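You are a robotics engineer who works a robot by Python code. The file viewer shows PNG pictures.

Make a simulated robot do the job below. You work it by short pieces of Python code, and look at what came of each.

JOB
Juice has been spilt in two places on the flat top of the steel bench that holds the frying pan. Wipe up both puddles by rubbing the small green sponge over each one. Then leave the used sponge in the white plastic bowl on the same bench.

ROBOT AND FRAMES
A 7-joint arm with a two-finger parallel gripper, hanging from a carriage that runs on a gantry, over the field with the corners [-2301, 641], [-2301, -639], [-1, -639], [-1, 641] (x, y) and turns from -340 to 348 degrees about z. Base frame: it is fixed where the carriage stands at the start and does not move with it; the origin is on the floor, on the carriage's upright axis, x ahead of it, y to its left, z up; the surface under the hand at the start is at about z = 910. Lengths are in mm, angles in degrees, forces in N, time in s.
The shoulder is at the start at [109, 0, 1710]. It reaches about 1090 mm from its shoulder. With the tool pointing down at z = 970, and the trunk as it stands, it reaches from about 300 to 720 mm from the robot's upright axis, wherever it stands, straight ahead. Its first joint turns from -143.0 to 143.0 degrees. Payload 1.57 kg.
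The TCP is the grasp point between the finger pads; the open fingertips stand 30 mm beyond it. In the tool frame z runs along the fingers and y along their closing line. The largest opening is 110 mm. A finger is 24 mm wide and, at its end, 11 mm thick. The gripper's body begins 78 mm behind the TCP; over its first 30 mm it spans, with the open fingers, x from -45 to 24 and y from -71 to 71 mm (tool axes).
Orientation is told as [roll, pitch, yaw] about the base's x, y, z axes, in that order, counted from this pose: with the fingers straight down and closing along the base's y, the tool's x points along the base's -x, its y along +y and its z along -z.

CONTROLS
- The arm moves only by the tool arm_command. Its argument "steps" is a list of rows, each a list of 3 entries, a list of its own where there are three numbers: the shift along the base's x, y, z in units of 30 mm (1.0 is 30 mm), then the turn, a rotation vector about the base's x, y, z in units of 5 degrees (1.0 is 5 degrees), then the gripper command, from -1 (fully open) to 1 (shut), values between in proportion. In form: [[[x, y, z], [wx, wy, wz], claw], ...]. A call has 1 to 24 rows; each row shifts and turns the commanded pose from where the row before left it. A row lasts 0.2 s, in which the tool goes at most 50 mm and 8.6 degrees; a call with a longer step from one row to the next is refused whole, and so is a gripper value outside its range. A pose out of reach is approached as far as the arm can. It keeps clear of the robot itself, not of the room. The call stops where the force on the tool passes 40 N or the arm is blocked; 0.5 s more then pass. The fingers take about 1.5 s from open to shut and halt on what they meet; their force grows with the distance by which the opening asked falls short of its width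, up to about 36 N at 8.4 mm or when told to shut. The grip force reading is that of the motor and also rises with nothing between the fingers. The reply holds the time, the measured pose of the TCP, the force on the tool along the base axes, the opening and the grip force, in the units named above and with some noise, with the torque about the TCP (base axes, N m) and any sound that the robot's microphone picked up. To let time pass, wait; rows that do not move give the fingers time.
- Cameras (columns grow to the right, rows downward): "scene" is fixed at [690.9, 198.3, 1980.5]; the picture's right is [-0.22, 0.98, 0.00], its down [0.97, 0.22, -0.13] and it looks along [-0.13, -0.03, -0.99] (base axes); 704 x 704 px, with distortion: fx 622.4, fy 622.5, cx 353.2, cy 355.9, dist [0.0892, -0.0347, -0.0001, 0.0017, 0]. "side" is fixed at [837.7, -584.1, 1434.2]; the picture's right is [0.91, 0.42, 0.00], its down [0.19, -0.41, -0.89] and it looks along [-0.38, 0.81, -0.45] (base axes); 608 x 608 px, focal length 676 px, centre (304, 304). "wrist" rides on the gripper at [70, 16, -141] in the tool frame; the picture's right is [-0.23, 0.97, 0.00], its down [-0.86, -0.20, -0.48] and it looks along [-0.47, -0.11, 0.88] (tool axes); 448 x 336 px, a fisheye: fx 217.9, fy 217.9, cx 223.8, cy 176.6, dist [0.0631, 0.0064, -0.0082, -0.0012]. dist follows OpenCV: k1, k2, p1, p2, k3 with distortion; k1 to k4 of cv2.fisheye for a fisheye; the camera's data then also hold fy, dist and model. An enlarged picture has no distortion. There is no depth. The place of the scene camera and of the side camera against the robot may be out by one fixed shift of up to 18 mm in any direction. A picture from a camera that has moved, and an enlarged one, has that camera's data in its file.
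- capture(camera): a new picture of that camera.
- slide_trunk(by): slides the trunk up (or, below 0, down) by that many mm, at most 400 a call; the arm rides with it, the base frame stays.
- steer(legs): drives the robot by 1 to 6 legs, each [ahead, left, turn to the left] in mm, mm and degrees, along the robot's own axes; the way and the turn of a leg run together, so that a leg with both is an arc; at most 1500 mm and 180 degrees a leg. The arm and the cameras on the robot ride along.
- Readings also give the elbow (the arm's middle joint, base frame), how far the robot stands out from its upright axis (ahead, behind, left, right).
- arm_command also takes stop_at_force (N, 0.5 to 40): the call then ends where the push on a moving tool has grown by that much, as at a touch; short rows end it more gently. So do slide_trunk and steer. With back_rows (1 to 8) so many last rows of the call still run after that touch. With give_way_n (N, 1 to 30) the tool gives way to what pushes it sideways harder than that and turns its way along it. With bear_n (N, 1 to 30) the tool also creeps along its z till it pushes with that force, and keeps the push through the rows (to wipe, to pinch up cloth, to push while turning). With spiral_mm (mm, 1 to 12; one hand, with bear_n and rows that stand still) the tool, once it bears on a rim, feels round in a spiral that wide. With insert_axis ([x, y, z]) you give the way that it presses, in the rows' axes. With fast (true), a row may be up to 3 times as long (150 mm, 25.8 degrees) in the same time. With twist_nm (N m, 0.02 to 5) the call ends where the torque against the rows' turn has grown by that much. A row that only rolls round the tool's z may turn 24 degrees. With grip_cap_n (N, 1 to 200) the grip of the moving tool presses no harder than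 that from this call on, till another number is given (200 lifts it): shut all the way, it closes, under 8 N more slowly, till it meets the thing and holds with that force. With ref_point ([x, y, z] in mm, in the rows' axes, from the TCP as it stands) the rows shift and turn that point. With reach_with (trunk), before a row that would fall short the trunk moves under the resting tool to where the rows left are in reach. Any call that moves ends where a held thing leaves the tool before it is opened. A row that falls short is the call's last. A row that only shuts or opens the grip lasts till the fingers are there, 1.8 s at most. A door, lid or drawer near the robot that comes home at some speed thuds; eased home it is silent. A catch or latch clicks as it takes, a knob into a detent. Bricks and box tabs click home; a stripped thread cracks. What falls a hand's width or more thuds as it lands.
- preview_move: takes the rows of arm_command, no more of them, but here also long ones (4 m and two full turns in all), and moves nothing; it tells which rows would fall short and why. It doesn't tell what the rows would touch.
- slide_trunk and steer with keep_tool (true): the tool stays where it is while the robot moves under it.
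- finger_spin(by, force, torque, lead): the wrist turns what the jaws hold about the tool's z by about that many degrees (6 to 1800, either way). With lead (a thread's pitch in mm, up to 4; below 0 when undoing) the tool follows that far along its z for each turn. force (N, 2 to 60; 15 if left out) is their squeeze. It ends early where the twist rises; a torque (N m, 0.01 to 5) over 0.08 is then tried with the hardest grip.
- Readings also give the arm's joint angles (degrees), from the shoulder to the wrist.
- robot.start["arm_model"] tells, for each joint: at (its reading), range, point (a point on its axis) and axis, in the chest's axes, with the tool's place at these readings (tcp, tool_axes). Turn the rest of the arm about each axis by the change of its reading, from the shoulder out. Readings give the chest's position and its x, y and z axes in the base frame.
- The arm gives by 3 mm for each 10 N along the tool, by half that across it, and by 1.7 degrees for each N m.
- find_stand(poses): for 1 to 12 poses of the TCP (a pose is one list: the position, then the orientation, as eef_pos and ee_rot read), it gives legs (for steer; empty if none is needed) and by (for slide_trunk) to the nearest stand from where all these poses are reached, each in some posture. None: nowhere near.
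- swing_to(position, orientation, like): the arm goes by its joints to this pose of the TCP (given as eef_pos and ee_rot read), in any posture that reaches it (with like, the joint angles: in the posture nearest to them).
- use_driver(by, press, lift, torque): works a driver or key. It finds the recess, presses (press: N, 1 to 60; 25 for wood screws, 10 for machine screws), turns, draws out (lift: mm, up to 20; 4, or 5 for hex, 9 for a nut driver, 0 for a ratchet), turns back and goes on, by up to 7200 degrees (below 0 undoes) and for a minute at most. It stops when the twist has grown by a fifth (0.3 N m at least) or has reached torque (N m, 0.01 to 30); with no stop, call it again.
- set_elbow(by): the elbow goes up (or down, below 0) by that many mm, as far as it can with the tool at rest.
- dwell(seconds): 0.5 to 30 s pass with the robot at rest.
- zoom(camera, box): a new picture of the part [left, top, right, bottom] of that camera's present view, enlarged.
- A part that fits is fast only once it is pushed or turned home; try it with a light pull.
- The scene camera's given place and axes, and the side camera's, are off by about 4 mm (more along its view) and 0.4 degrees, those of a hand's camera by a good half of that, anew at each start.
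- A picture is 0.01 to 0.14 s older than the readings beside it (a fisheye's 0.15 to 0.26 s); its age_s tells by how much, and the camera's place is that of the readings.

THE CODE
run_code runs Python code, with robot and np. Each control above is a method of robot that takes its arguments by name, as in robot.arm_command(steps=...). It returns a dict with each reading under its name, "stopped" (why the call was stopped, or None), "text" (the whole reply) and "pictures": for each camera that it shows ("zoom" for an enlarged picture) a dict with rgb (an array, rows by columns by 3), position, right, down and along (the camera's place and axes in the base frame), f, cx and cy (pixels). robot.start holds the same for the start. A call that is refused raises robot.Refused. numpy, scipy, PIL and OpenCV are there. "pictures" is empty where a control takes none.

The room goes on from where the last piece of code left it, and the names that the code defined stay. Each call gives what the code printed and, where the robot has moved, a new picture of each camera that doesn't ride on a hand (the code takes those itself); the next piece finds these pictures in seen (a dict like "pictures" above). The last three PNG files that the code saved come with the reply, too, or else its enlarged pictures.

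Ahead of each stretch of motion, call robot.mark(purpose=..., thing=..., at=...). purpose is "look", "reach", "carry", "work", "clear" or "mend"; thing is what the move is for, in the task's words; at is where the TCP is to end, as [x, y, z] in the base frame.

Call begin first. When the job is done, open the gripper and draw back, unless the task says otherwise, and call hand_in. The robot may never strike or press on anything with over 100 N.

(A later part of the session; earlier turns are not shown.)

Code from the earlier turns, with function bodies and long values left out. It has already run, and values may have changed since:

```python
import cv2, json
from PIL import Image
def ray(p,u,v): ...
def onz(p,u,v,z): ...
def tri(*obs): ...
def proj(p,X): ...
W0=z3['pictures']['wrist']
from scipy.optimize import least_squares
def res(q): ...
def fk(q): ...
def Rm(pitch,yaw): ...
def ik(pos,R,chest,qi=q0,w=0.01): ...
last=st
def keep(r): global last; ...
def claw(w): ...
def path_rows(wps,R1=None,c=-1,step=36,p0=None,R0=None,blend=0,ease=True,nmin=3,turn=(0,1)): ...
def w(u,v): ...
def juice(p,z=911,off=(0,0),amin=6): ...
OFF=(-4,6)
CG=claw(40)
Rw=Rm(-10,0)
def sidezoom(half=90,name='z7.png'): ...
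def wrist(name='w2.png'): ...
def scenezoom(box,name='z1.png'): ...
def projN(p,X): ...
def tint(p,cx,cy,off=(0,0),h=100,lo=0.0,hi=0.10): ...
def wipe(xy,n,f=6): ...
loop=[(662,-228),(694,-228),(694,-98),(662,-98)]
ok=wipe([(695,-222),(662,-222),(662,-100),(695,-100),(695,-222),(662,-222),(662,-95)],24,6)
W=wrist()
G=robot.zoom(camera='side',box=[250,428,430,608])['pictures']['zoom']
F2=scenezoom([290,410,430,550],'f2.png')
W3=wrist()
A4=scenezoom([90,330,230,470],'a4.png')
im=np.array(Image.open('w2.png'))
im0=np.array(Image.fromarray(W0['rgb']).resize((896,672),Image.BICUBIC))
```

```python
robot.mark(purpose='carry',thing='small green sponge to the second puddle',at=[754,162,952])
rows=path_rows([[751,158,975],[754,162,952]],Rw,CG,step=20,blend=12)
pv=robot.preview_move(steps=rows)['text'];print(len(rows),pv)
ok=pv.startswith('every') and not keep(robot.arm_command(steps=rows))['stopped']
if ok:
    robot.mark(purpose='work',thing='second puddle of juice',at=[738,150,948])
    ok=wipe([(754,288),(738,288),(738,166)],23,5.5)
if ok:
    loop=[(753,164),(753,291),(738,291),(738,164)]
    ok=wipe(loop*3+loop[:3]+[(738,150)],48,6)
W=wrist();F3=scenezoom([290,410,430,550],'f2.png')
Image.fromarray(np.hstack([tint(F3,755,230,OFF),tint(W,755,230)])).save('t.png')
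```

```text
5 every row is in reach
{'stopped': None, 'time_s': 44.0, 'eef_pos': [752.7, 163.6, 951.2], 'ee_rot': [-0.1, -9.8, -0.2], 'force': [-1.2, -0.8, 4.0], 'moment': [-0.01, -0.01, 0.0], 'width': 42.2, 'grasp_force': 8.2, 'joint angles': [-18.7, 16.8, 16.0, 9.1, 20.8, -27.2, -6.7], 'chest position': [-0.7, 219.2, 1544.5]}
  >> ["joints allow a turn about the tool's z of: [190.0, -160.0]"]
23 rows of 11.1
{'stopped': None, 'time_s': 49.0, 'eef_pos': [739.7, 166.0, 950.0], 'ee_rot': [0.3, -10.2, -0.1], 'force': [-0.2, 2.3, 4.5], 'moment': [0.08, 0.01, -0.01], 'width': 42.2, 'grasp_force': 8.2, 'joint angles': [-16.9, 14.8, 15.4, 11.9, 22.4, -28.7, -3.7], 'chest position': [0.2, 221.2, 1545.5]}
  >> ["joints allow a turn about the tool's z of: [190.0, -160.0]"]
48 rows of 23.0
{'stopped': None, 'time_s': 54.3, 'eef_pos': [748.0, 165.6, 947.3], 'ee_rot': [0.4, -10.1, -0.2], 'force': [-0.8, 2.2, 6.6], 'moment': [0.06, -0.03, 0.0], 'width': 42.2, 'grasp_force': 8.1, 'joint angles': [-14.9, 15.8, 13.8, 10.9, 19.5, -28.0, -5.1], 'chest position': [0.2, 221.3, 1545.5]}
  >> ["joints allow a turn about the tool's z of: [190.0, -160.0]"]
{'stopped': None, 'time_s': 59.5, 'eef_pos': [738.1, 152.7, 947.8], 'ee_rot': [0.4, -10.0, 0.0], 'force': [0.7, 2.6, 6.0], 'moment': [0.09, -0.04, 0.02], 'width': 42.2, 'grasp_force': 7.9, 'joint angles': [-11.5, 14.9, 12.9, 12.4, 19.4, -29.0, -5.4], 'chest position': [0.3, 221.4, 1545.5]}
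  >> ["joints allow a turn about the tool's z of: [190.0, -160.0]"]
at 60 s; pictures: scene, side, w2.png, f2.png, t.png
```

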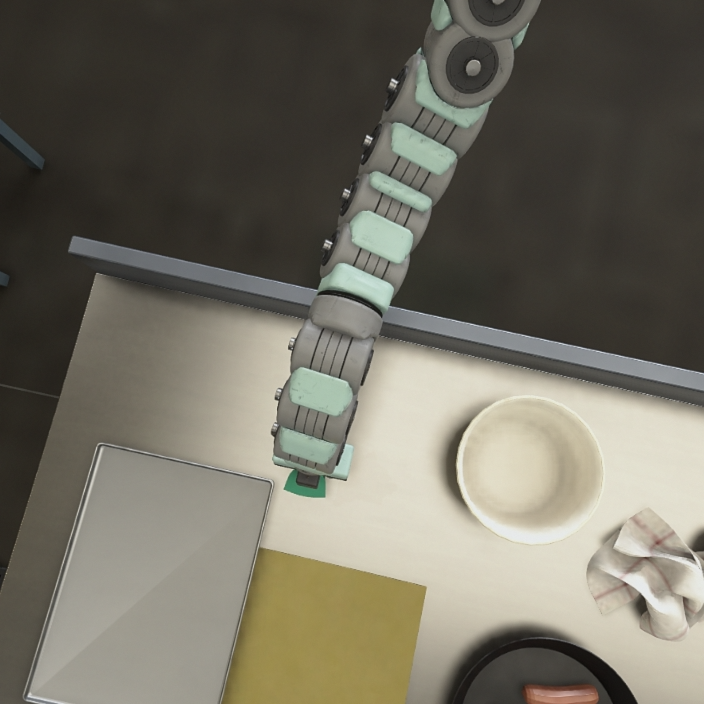

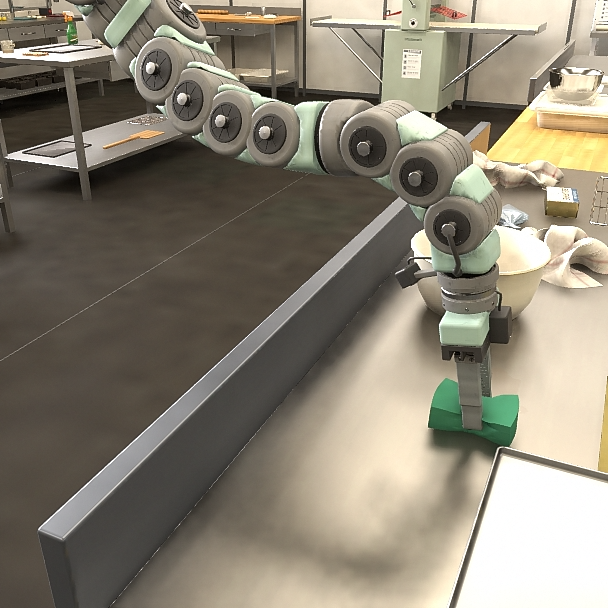

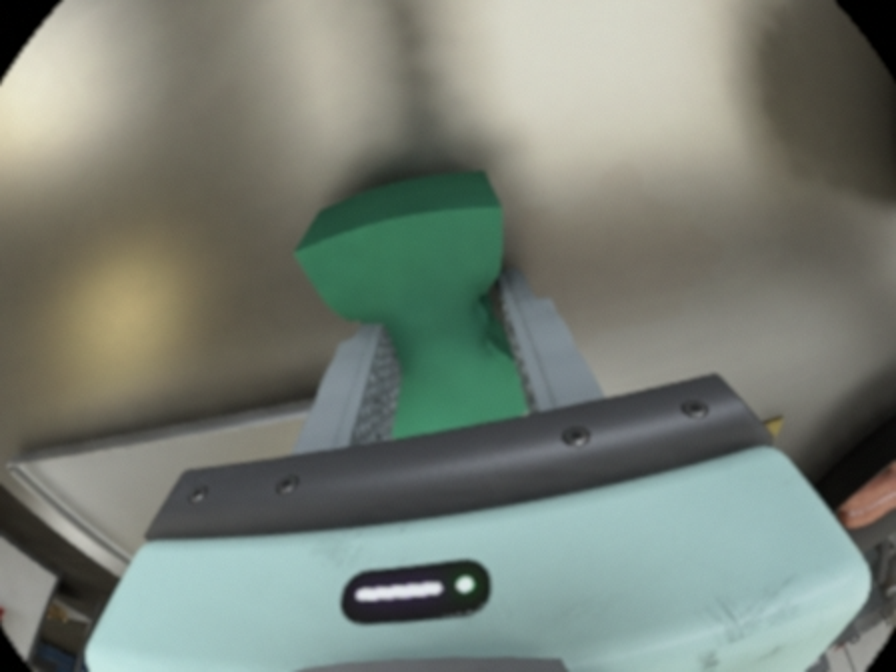

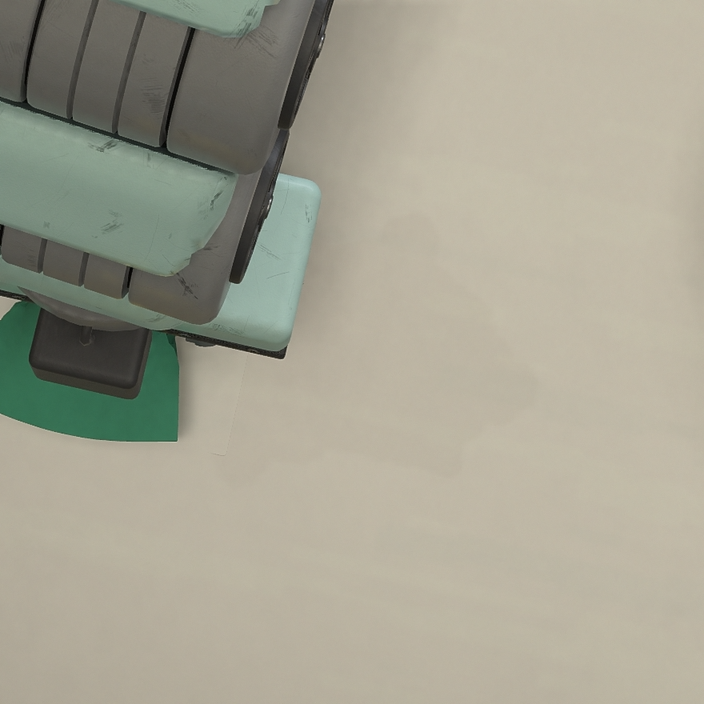

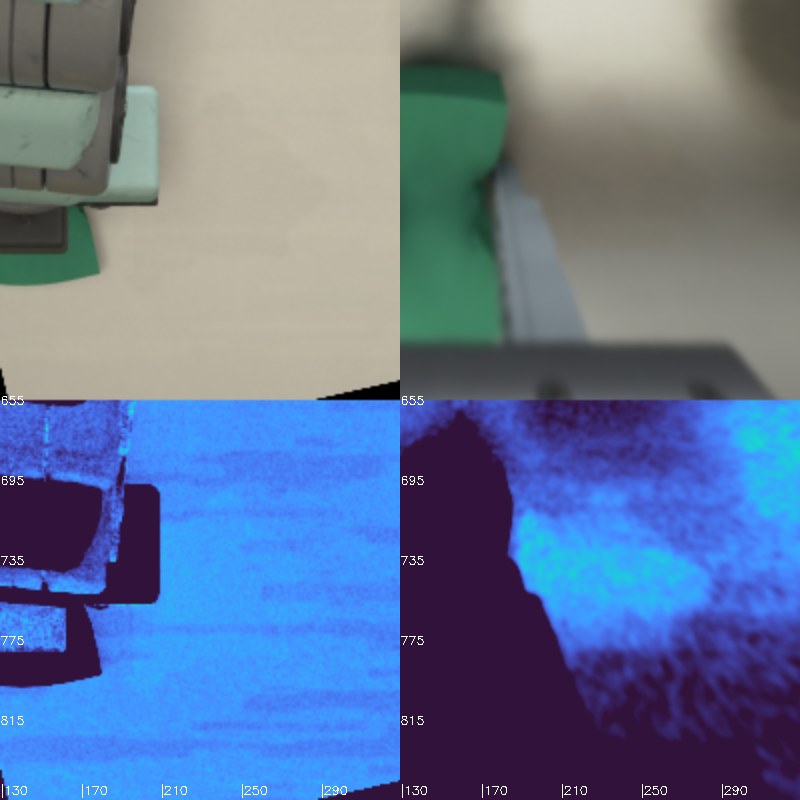

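```python
robot.mark(purpose='work',thing='second puddle of juice',at=[752,298,948])
loop=[(754,160),(754,295),(737,293),(737,160)]
ok=wipe(loop*3+[(752,160),(752,298)],46,6)
if ok:
    robot.mark(purpose='carry',thing='used sponge to the white plastic bowl',at=[662,470,960])
    rows=path_rows([[738,300,1095],[662,470,1090]],Rw,CG,step=34,blend=45)
    pv=robot.preview_move(steps=rows)['text'];print(len(rows),pv)
    P=np.array(last['eef_pos'])+30*np.cumsum([r[0] for r in rows],axis=0);print(P)
    if pv.startswith('every'):
        keep(robot.arm_command(steps=rows))
W=wrist();F4=scenezoom([290,410,430,550],'f2.png')
G=robot.zoom(camera='side',box=[400,300,580,480])['pictures']['zoom'];Image.fromarray(G['rgb']).save('z7.png')
```

```text
46 rows of 22.2
{'stopped': None, 'time_s': 64.8, 'eef_pos': [739.0, 209.2, 948.7], 'ee_rot': [0.2, -10.2, -0.1], 'force': [0.0, 2.1, 5.8], 'moment': [0.09, -0.05, 0.02], 'width': 42.2, 'grasp_force': 7.8, 'joint angles': [-13.4, 14.3, 10.4, 13.7, 15.3, -29.7, 1.0], 'chest position': [0.2, 221.3, 1545.5]}
  >> ["joints allow a turn about the tool's z of: [170.0, -170.0]"]
{'stopped': None, 'time_s': 69.7, 'eef_pos': [752.8, 293.1, 947.4], 'ee_rot': [-0.3, -10.0, -0.1], 'force': [-0.2, -2.7, 6.6], 'moment': [-0.08, -0.02, -0.01], 'width': 42.3, 'grasp_force': 8.2, 'joint angles': [-18.3, 16.3, 7.3, 11.3, 7.9, -28.3, 7.6], 'chest position': [0.3, 220.8, 1545.5]}
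  >> ["joints allow a turn about the tool's z of: [170.0, -180.0]"]
12 every row is in reach
[[ 751.7  293.6  958. ]
 [ 749.6  294.6  979.1]
 [ 746.4  296.1 1010.8]
 [ 743.3  297.5 1042.5]
 [ 738.4  303.  1073.2]
 [ 727.1  324.7 1091.9]
 [ 714.   353.6 1093.4]
 [ 701.   382.7 1092.6]
 [ 688.   411.8 1091.7]
 [ 675.   440.9 1090.9]
 [ 666.3  460.3 1090.3]
 [ 662.   470.  1090. ]]
{'stopped': None, 'time_s': 72.8, 'eef_pos': [659.4, 470.3, 1084.8], 'ee_rot': [0.1, -9.8, 0.2], 'force': [0.4, -0.5, -0.9], 'moment': [-0.04, -0.01, -0.03], 'width': 41.9, 'grasp_force': 7.4, 'joint angles': [-57.8, 13.2, 28.9, 17.9, 41.3, -36.9, 36.7], 'chest position': [-1.2, 219.3, 1545.6]}
  >> ["joints allow a turn about the tool's z of: [140.0, -200.0]"]
at 73 s; pictures: scene, side, w2.png, f2.png, z7.png
```

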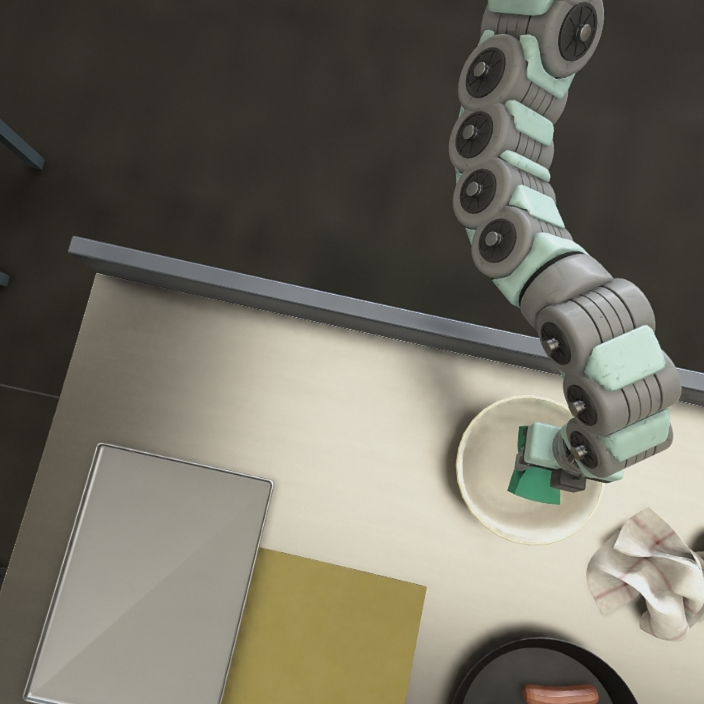

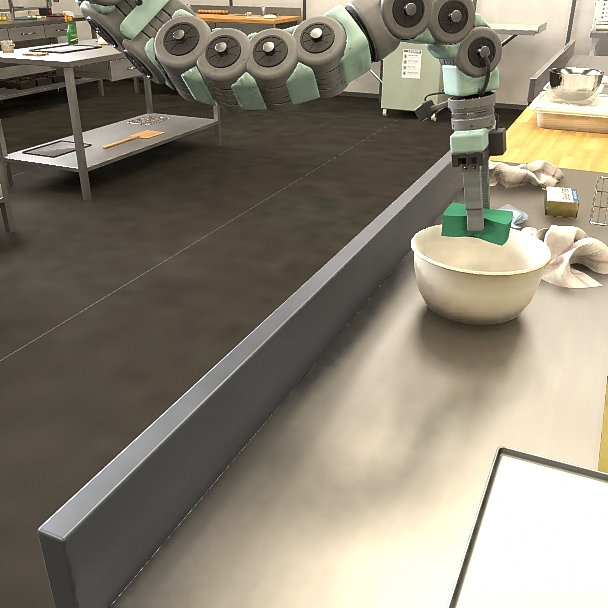

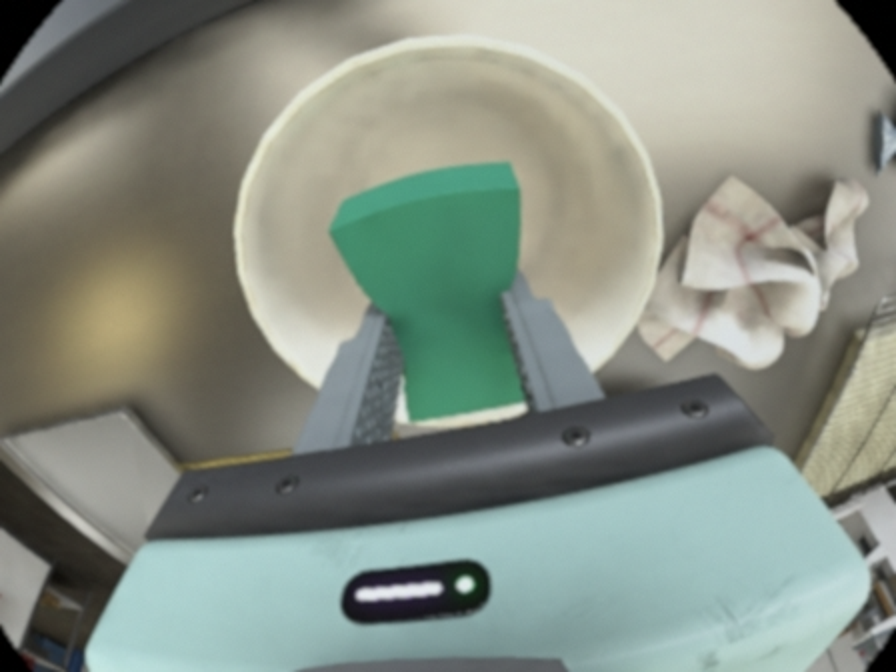

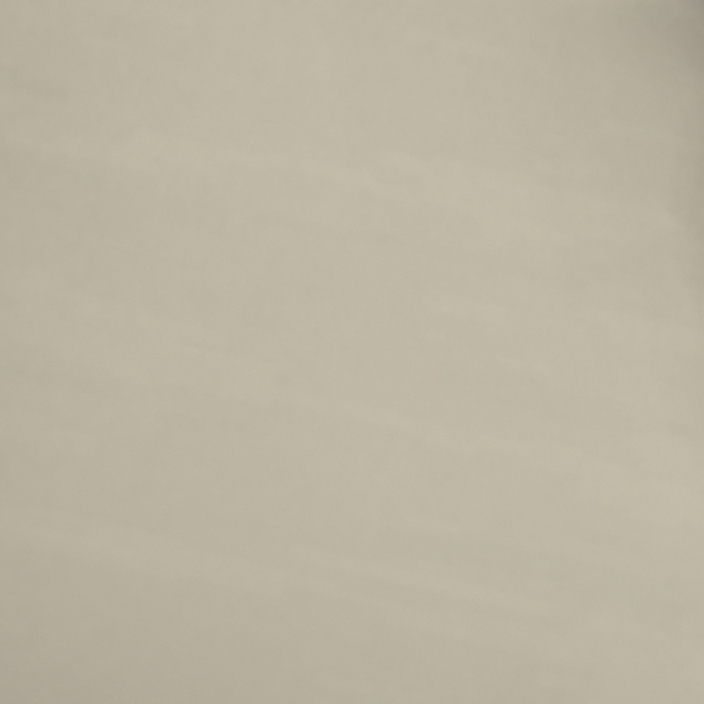

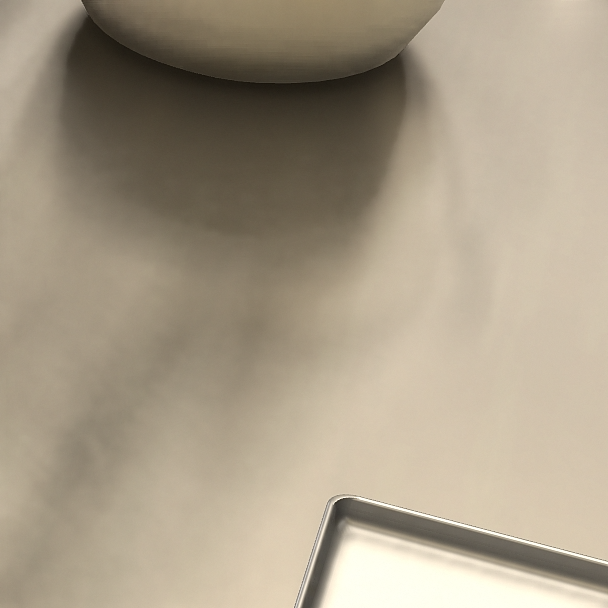

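```python
def avgzoom(cam,box,n=4):
    ps=[robot.zoom(camera=cam,box=box)['pictures']['zoom'] for _ in range(n)]
    p=dict(ps[0]);p['rgb']=np.mean([q['rgb'] for q in ps],0);return p
def hp(p):
    a=p['rgb'].astype(np.float32);d=cv2.GaussianBlur(a,(0,0),1.5)-cv2.GaussianBlur(a,(0,0),45)
    return np.clip(128+d*14,0,255).astype(np.uint8)
a=avgzoom('scene',[90,315,215,440]);b=avgzoom('scene',[290,410,430,550])
Image.fromarray(np.hstack([hp(a),hp(b)])).save('t.png')
scenezoom([80,270,480,600],'a4.png')
pts=[(235,235),(262,140),(330,70),(440,36),(540,52),(620,115),(660,200),(652,290),(605,362),(290,365),(248,300)]
def res2(q): return [np.hypot(*(onz(W,(u-.5)/2,(v-.5)/2,q[2])[:2]-q[:2]))-109.5 for u,v in pts]
o=least_squares(res2,[665,470,1022]);print(o.x,o.fun);bowl=o.x
```

```text
[ 666.8  474.9 1020. ] [ 0.1  0.1  0.4  0.   0.4 -0.9 -0.1  0.3  0.2  0.  -0.5]
at 73 s; pictures: t.png, a4.png
```

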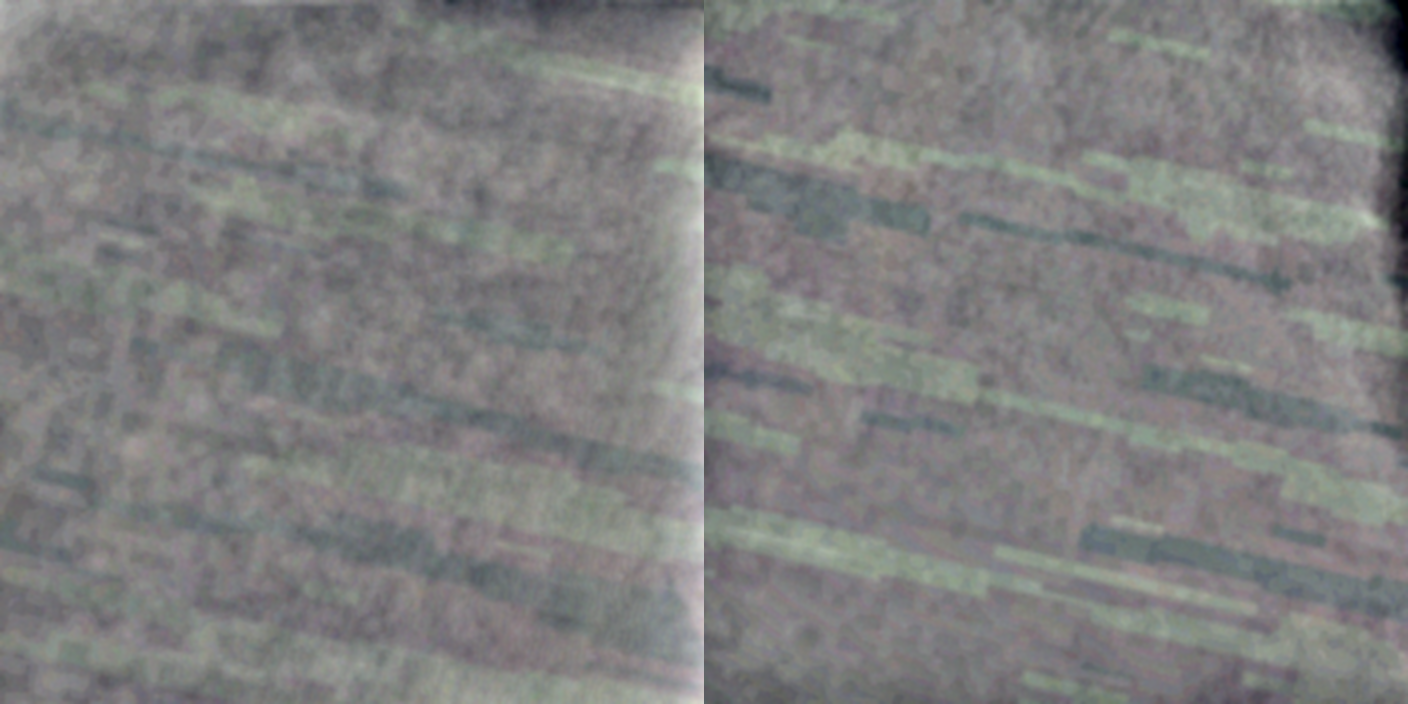

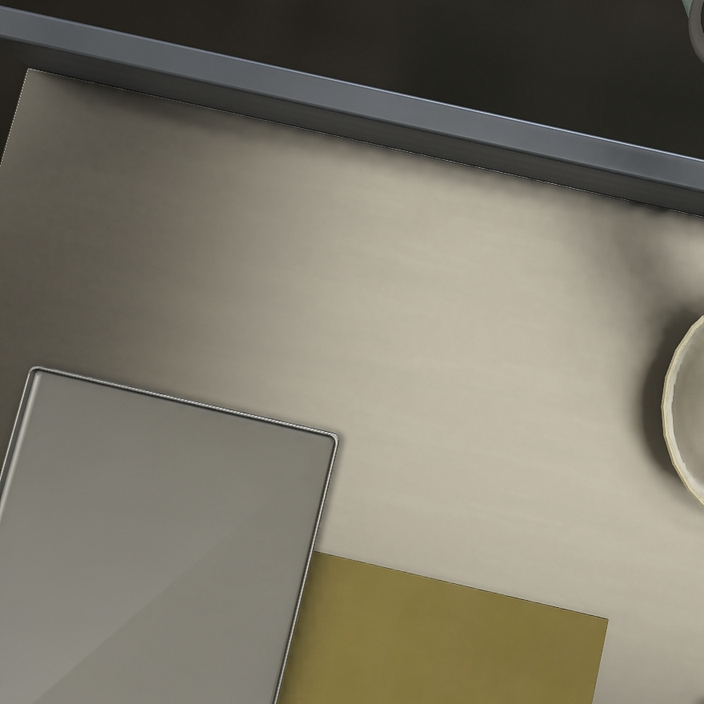

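```python
robot.mark(purpose='carry',thing='used sponge into the white plastic bowl',at=[663,473,958])
rows=path_rows([[663,473,976]],Rw,CG,step=30)
pv=robot.preview_move(steps=rows+[[[0,0,-22/30],[0,0,0],CG]])['text'];print(len(rows),pv)
if pv.startswith('every'):
    r=keep(robot.arm_command(steps=rows))
    if not r['stopped'] and r['force'][2]<1.5:
        dz=last['eef_pos'][2]-955
        keep(robot.arm_command(steps=[[[0,0,-dz/5/30],[0,0,0],CG]]*5,stop_at_force=2))
W=wrist();scenezoom([440,380,620,560],'a4.png')
```

```text
6 every row is in reach
{'stopped': None, 'time_s': 74.4, 'eef_pos': [663.2, 474.7, 977.8], 'ee_rot': [0.2, -10.0, 0.1], 'force': [0.7, -0.3, 0.2], 'moment': [-0.01, 0.02, 0.01], 'width': 41.9, 'grasp_force': 7.4, 'joint angles': [-60.7, 12.7, 24.7, 13.1, 32.3, -30.6, 31.5], 'chest position': [-1.1, 219.3, 1545.7]}
  >> ["joints allow a turn about the tool's z of: [160.0, -200.0]"]
{'stopped': "stopped in row 5: the force on the tool changed by as much as was asked; the commanded pose now lies on the row's line, as far along as the tool got", 'time_s': 76.2, 'eef_pos': [664.5, 473.9, 959.4], 'ee_rot': [0.3, -10.1, 0.1], 'force': [0.3, 0.5, 0.8], 'moment': [0.0, 0.0, -0.02], 'width': 42.2, 'grasp_force': 6.7, 'joint angles': [-60.8, 12.9, 23.9, 12.1, 30.7, -29.4, 30.4], 'chest position': [-1.1, 219.3, 1545.6]}
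  >> ["joints allow a turn about the tool's z of: [160.0, -200.0]", "stopped in row 5: the force on the tool changed by as much as was asked; the commanded pose now lies on the row's line, as far along as the tool got"]
at 76 s; pictures: scene, side, w2.png, a4.png
```

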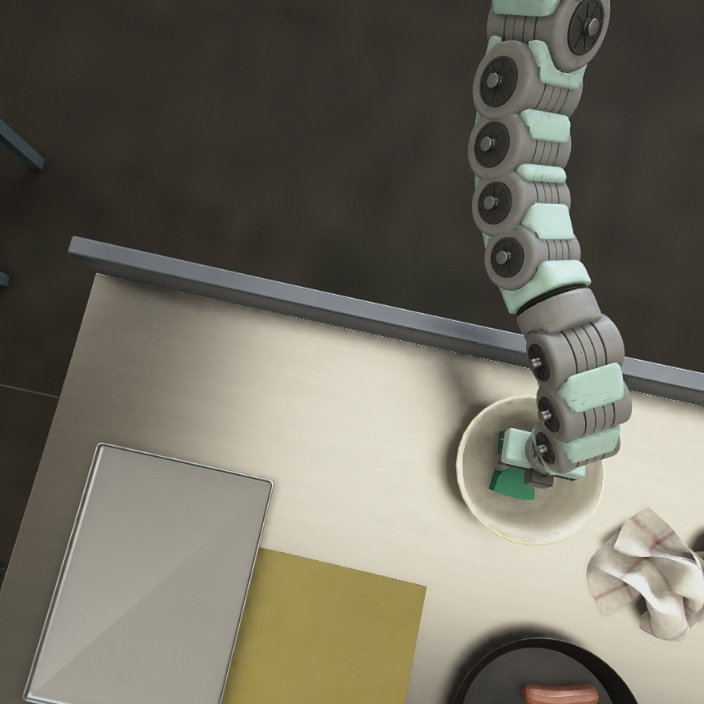

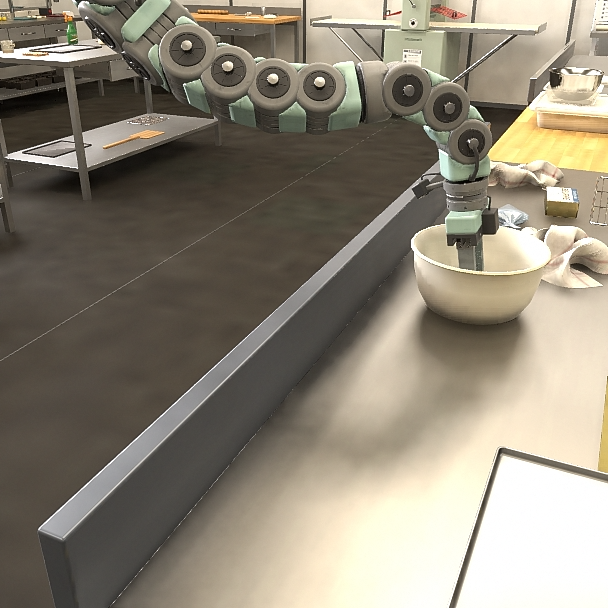

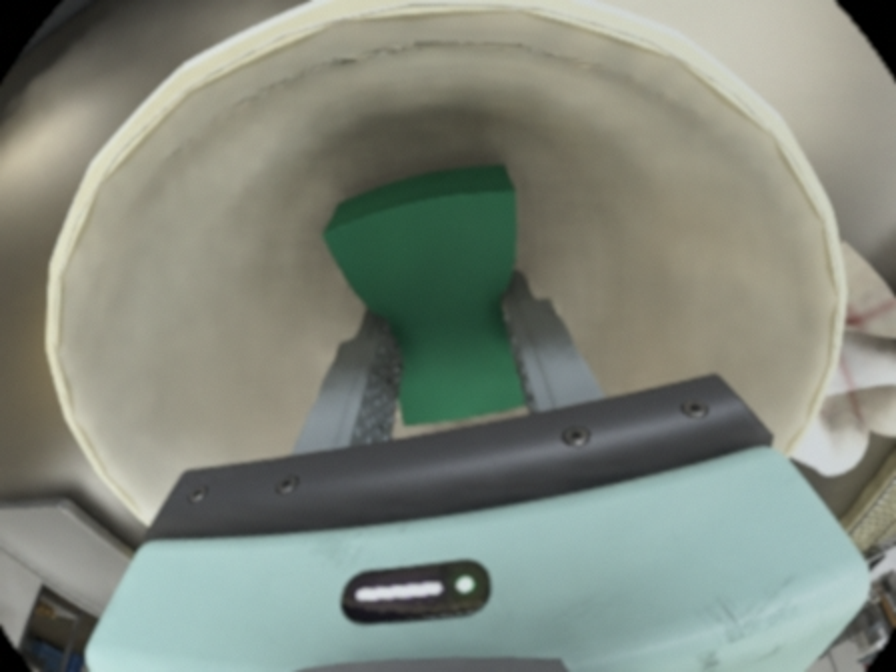

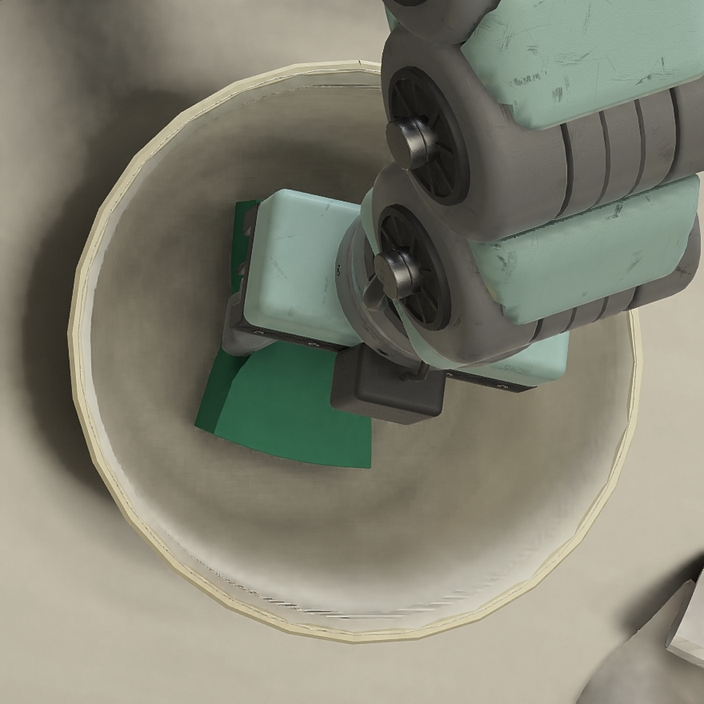

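```python
robot.mark(purpose='clear',thing='used sponge in the white plastic bowl',at=[640,470,1125])
rows=[[[0,0,0],[0,0,0],claw(86)]]+path_rows([[640,470,1125]],None,claw(86),step=36)
for r_ in rows[4:]: r_[2]=-1
pv=robot.preview_move(steps=rows)['text'];print(len(rows),pv)
if pv.startswith('every'):
    keep(robot.arm_command(steps=rows))
    W=wrist();scenezoom([440,380,620,560],'a4.png')
```

```text
8 every row is in reach
{'stopped': None, 'time_s': 79.1, 'eef_pos': [640.4, 468.8, 1123.6], 'ee_rot': [0.2, -10.0, 0.1], 'force': [0.3, -0.3, 0.1], 'moment': [0.01, 0.01, 0.0], 'width': 110.0, 'grasp_force': 0.1, 'joint angles': [-55.4, 13.0, 31.0, 20.7, 49.1, -39.3, 42.7], 'chest position': [-1.0, 219.2, 1543.7]}
  >> ["joints allow a turn about the tool's z of: [130.0, -210.0]"]
at 79 s; pictures: scene, side, w2.png, a4.png
```

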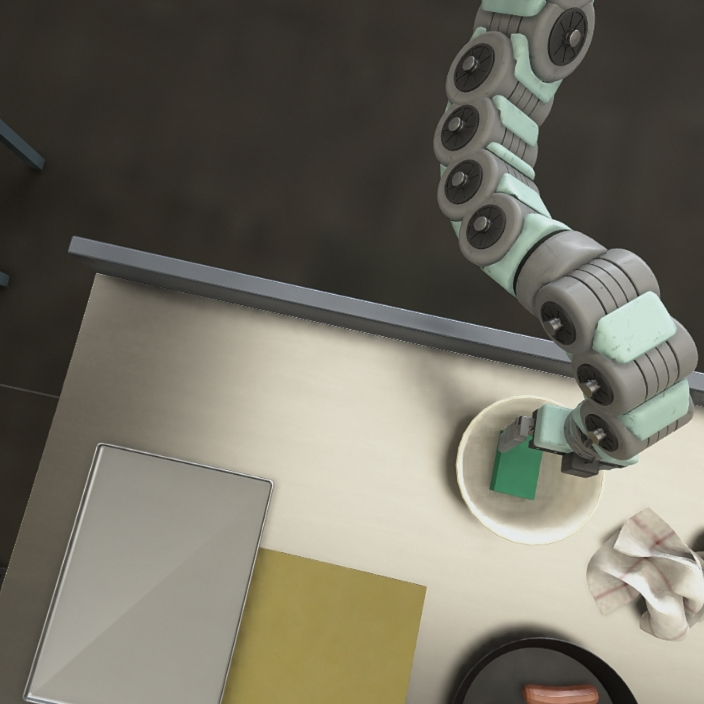

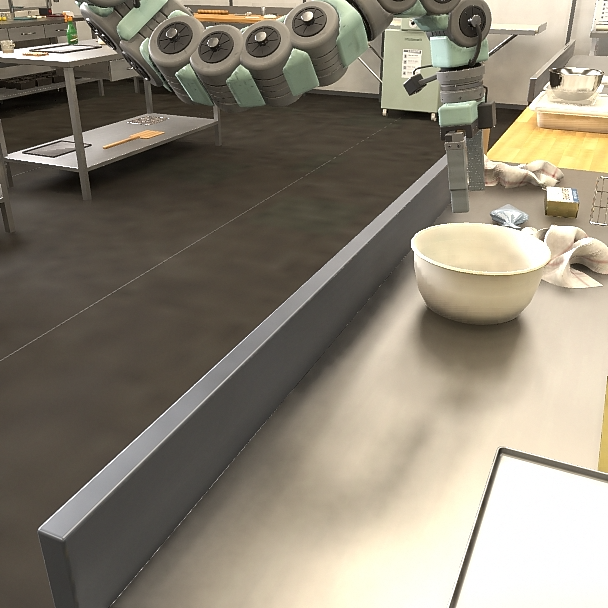

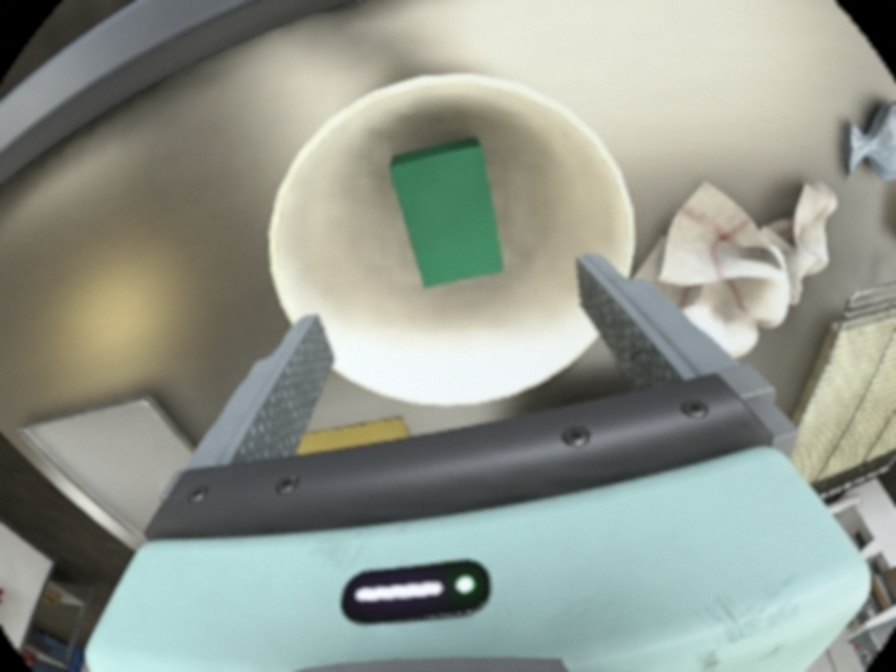

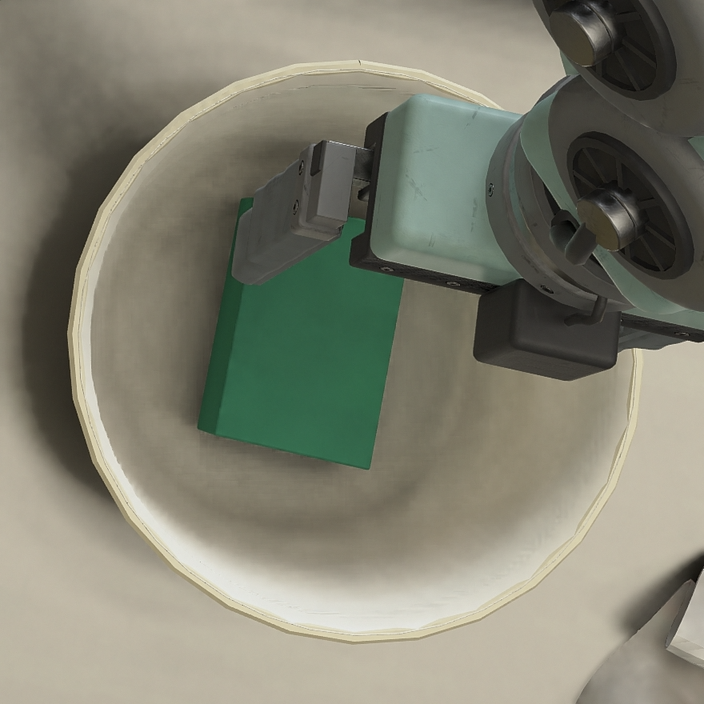

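Request:
hand_in()

```text
Handed in.
```

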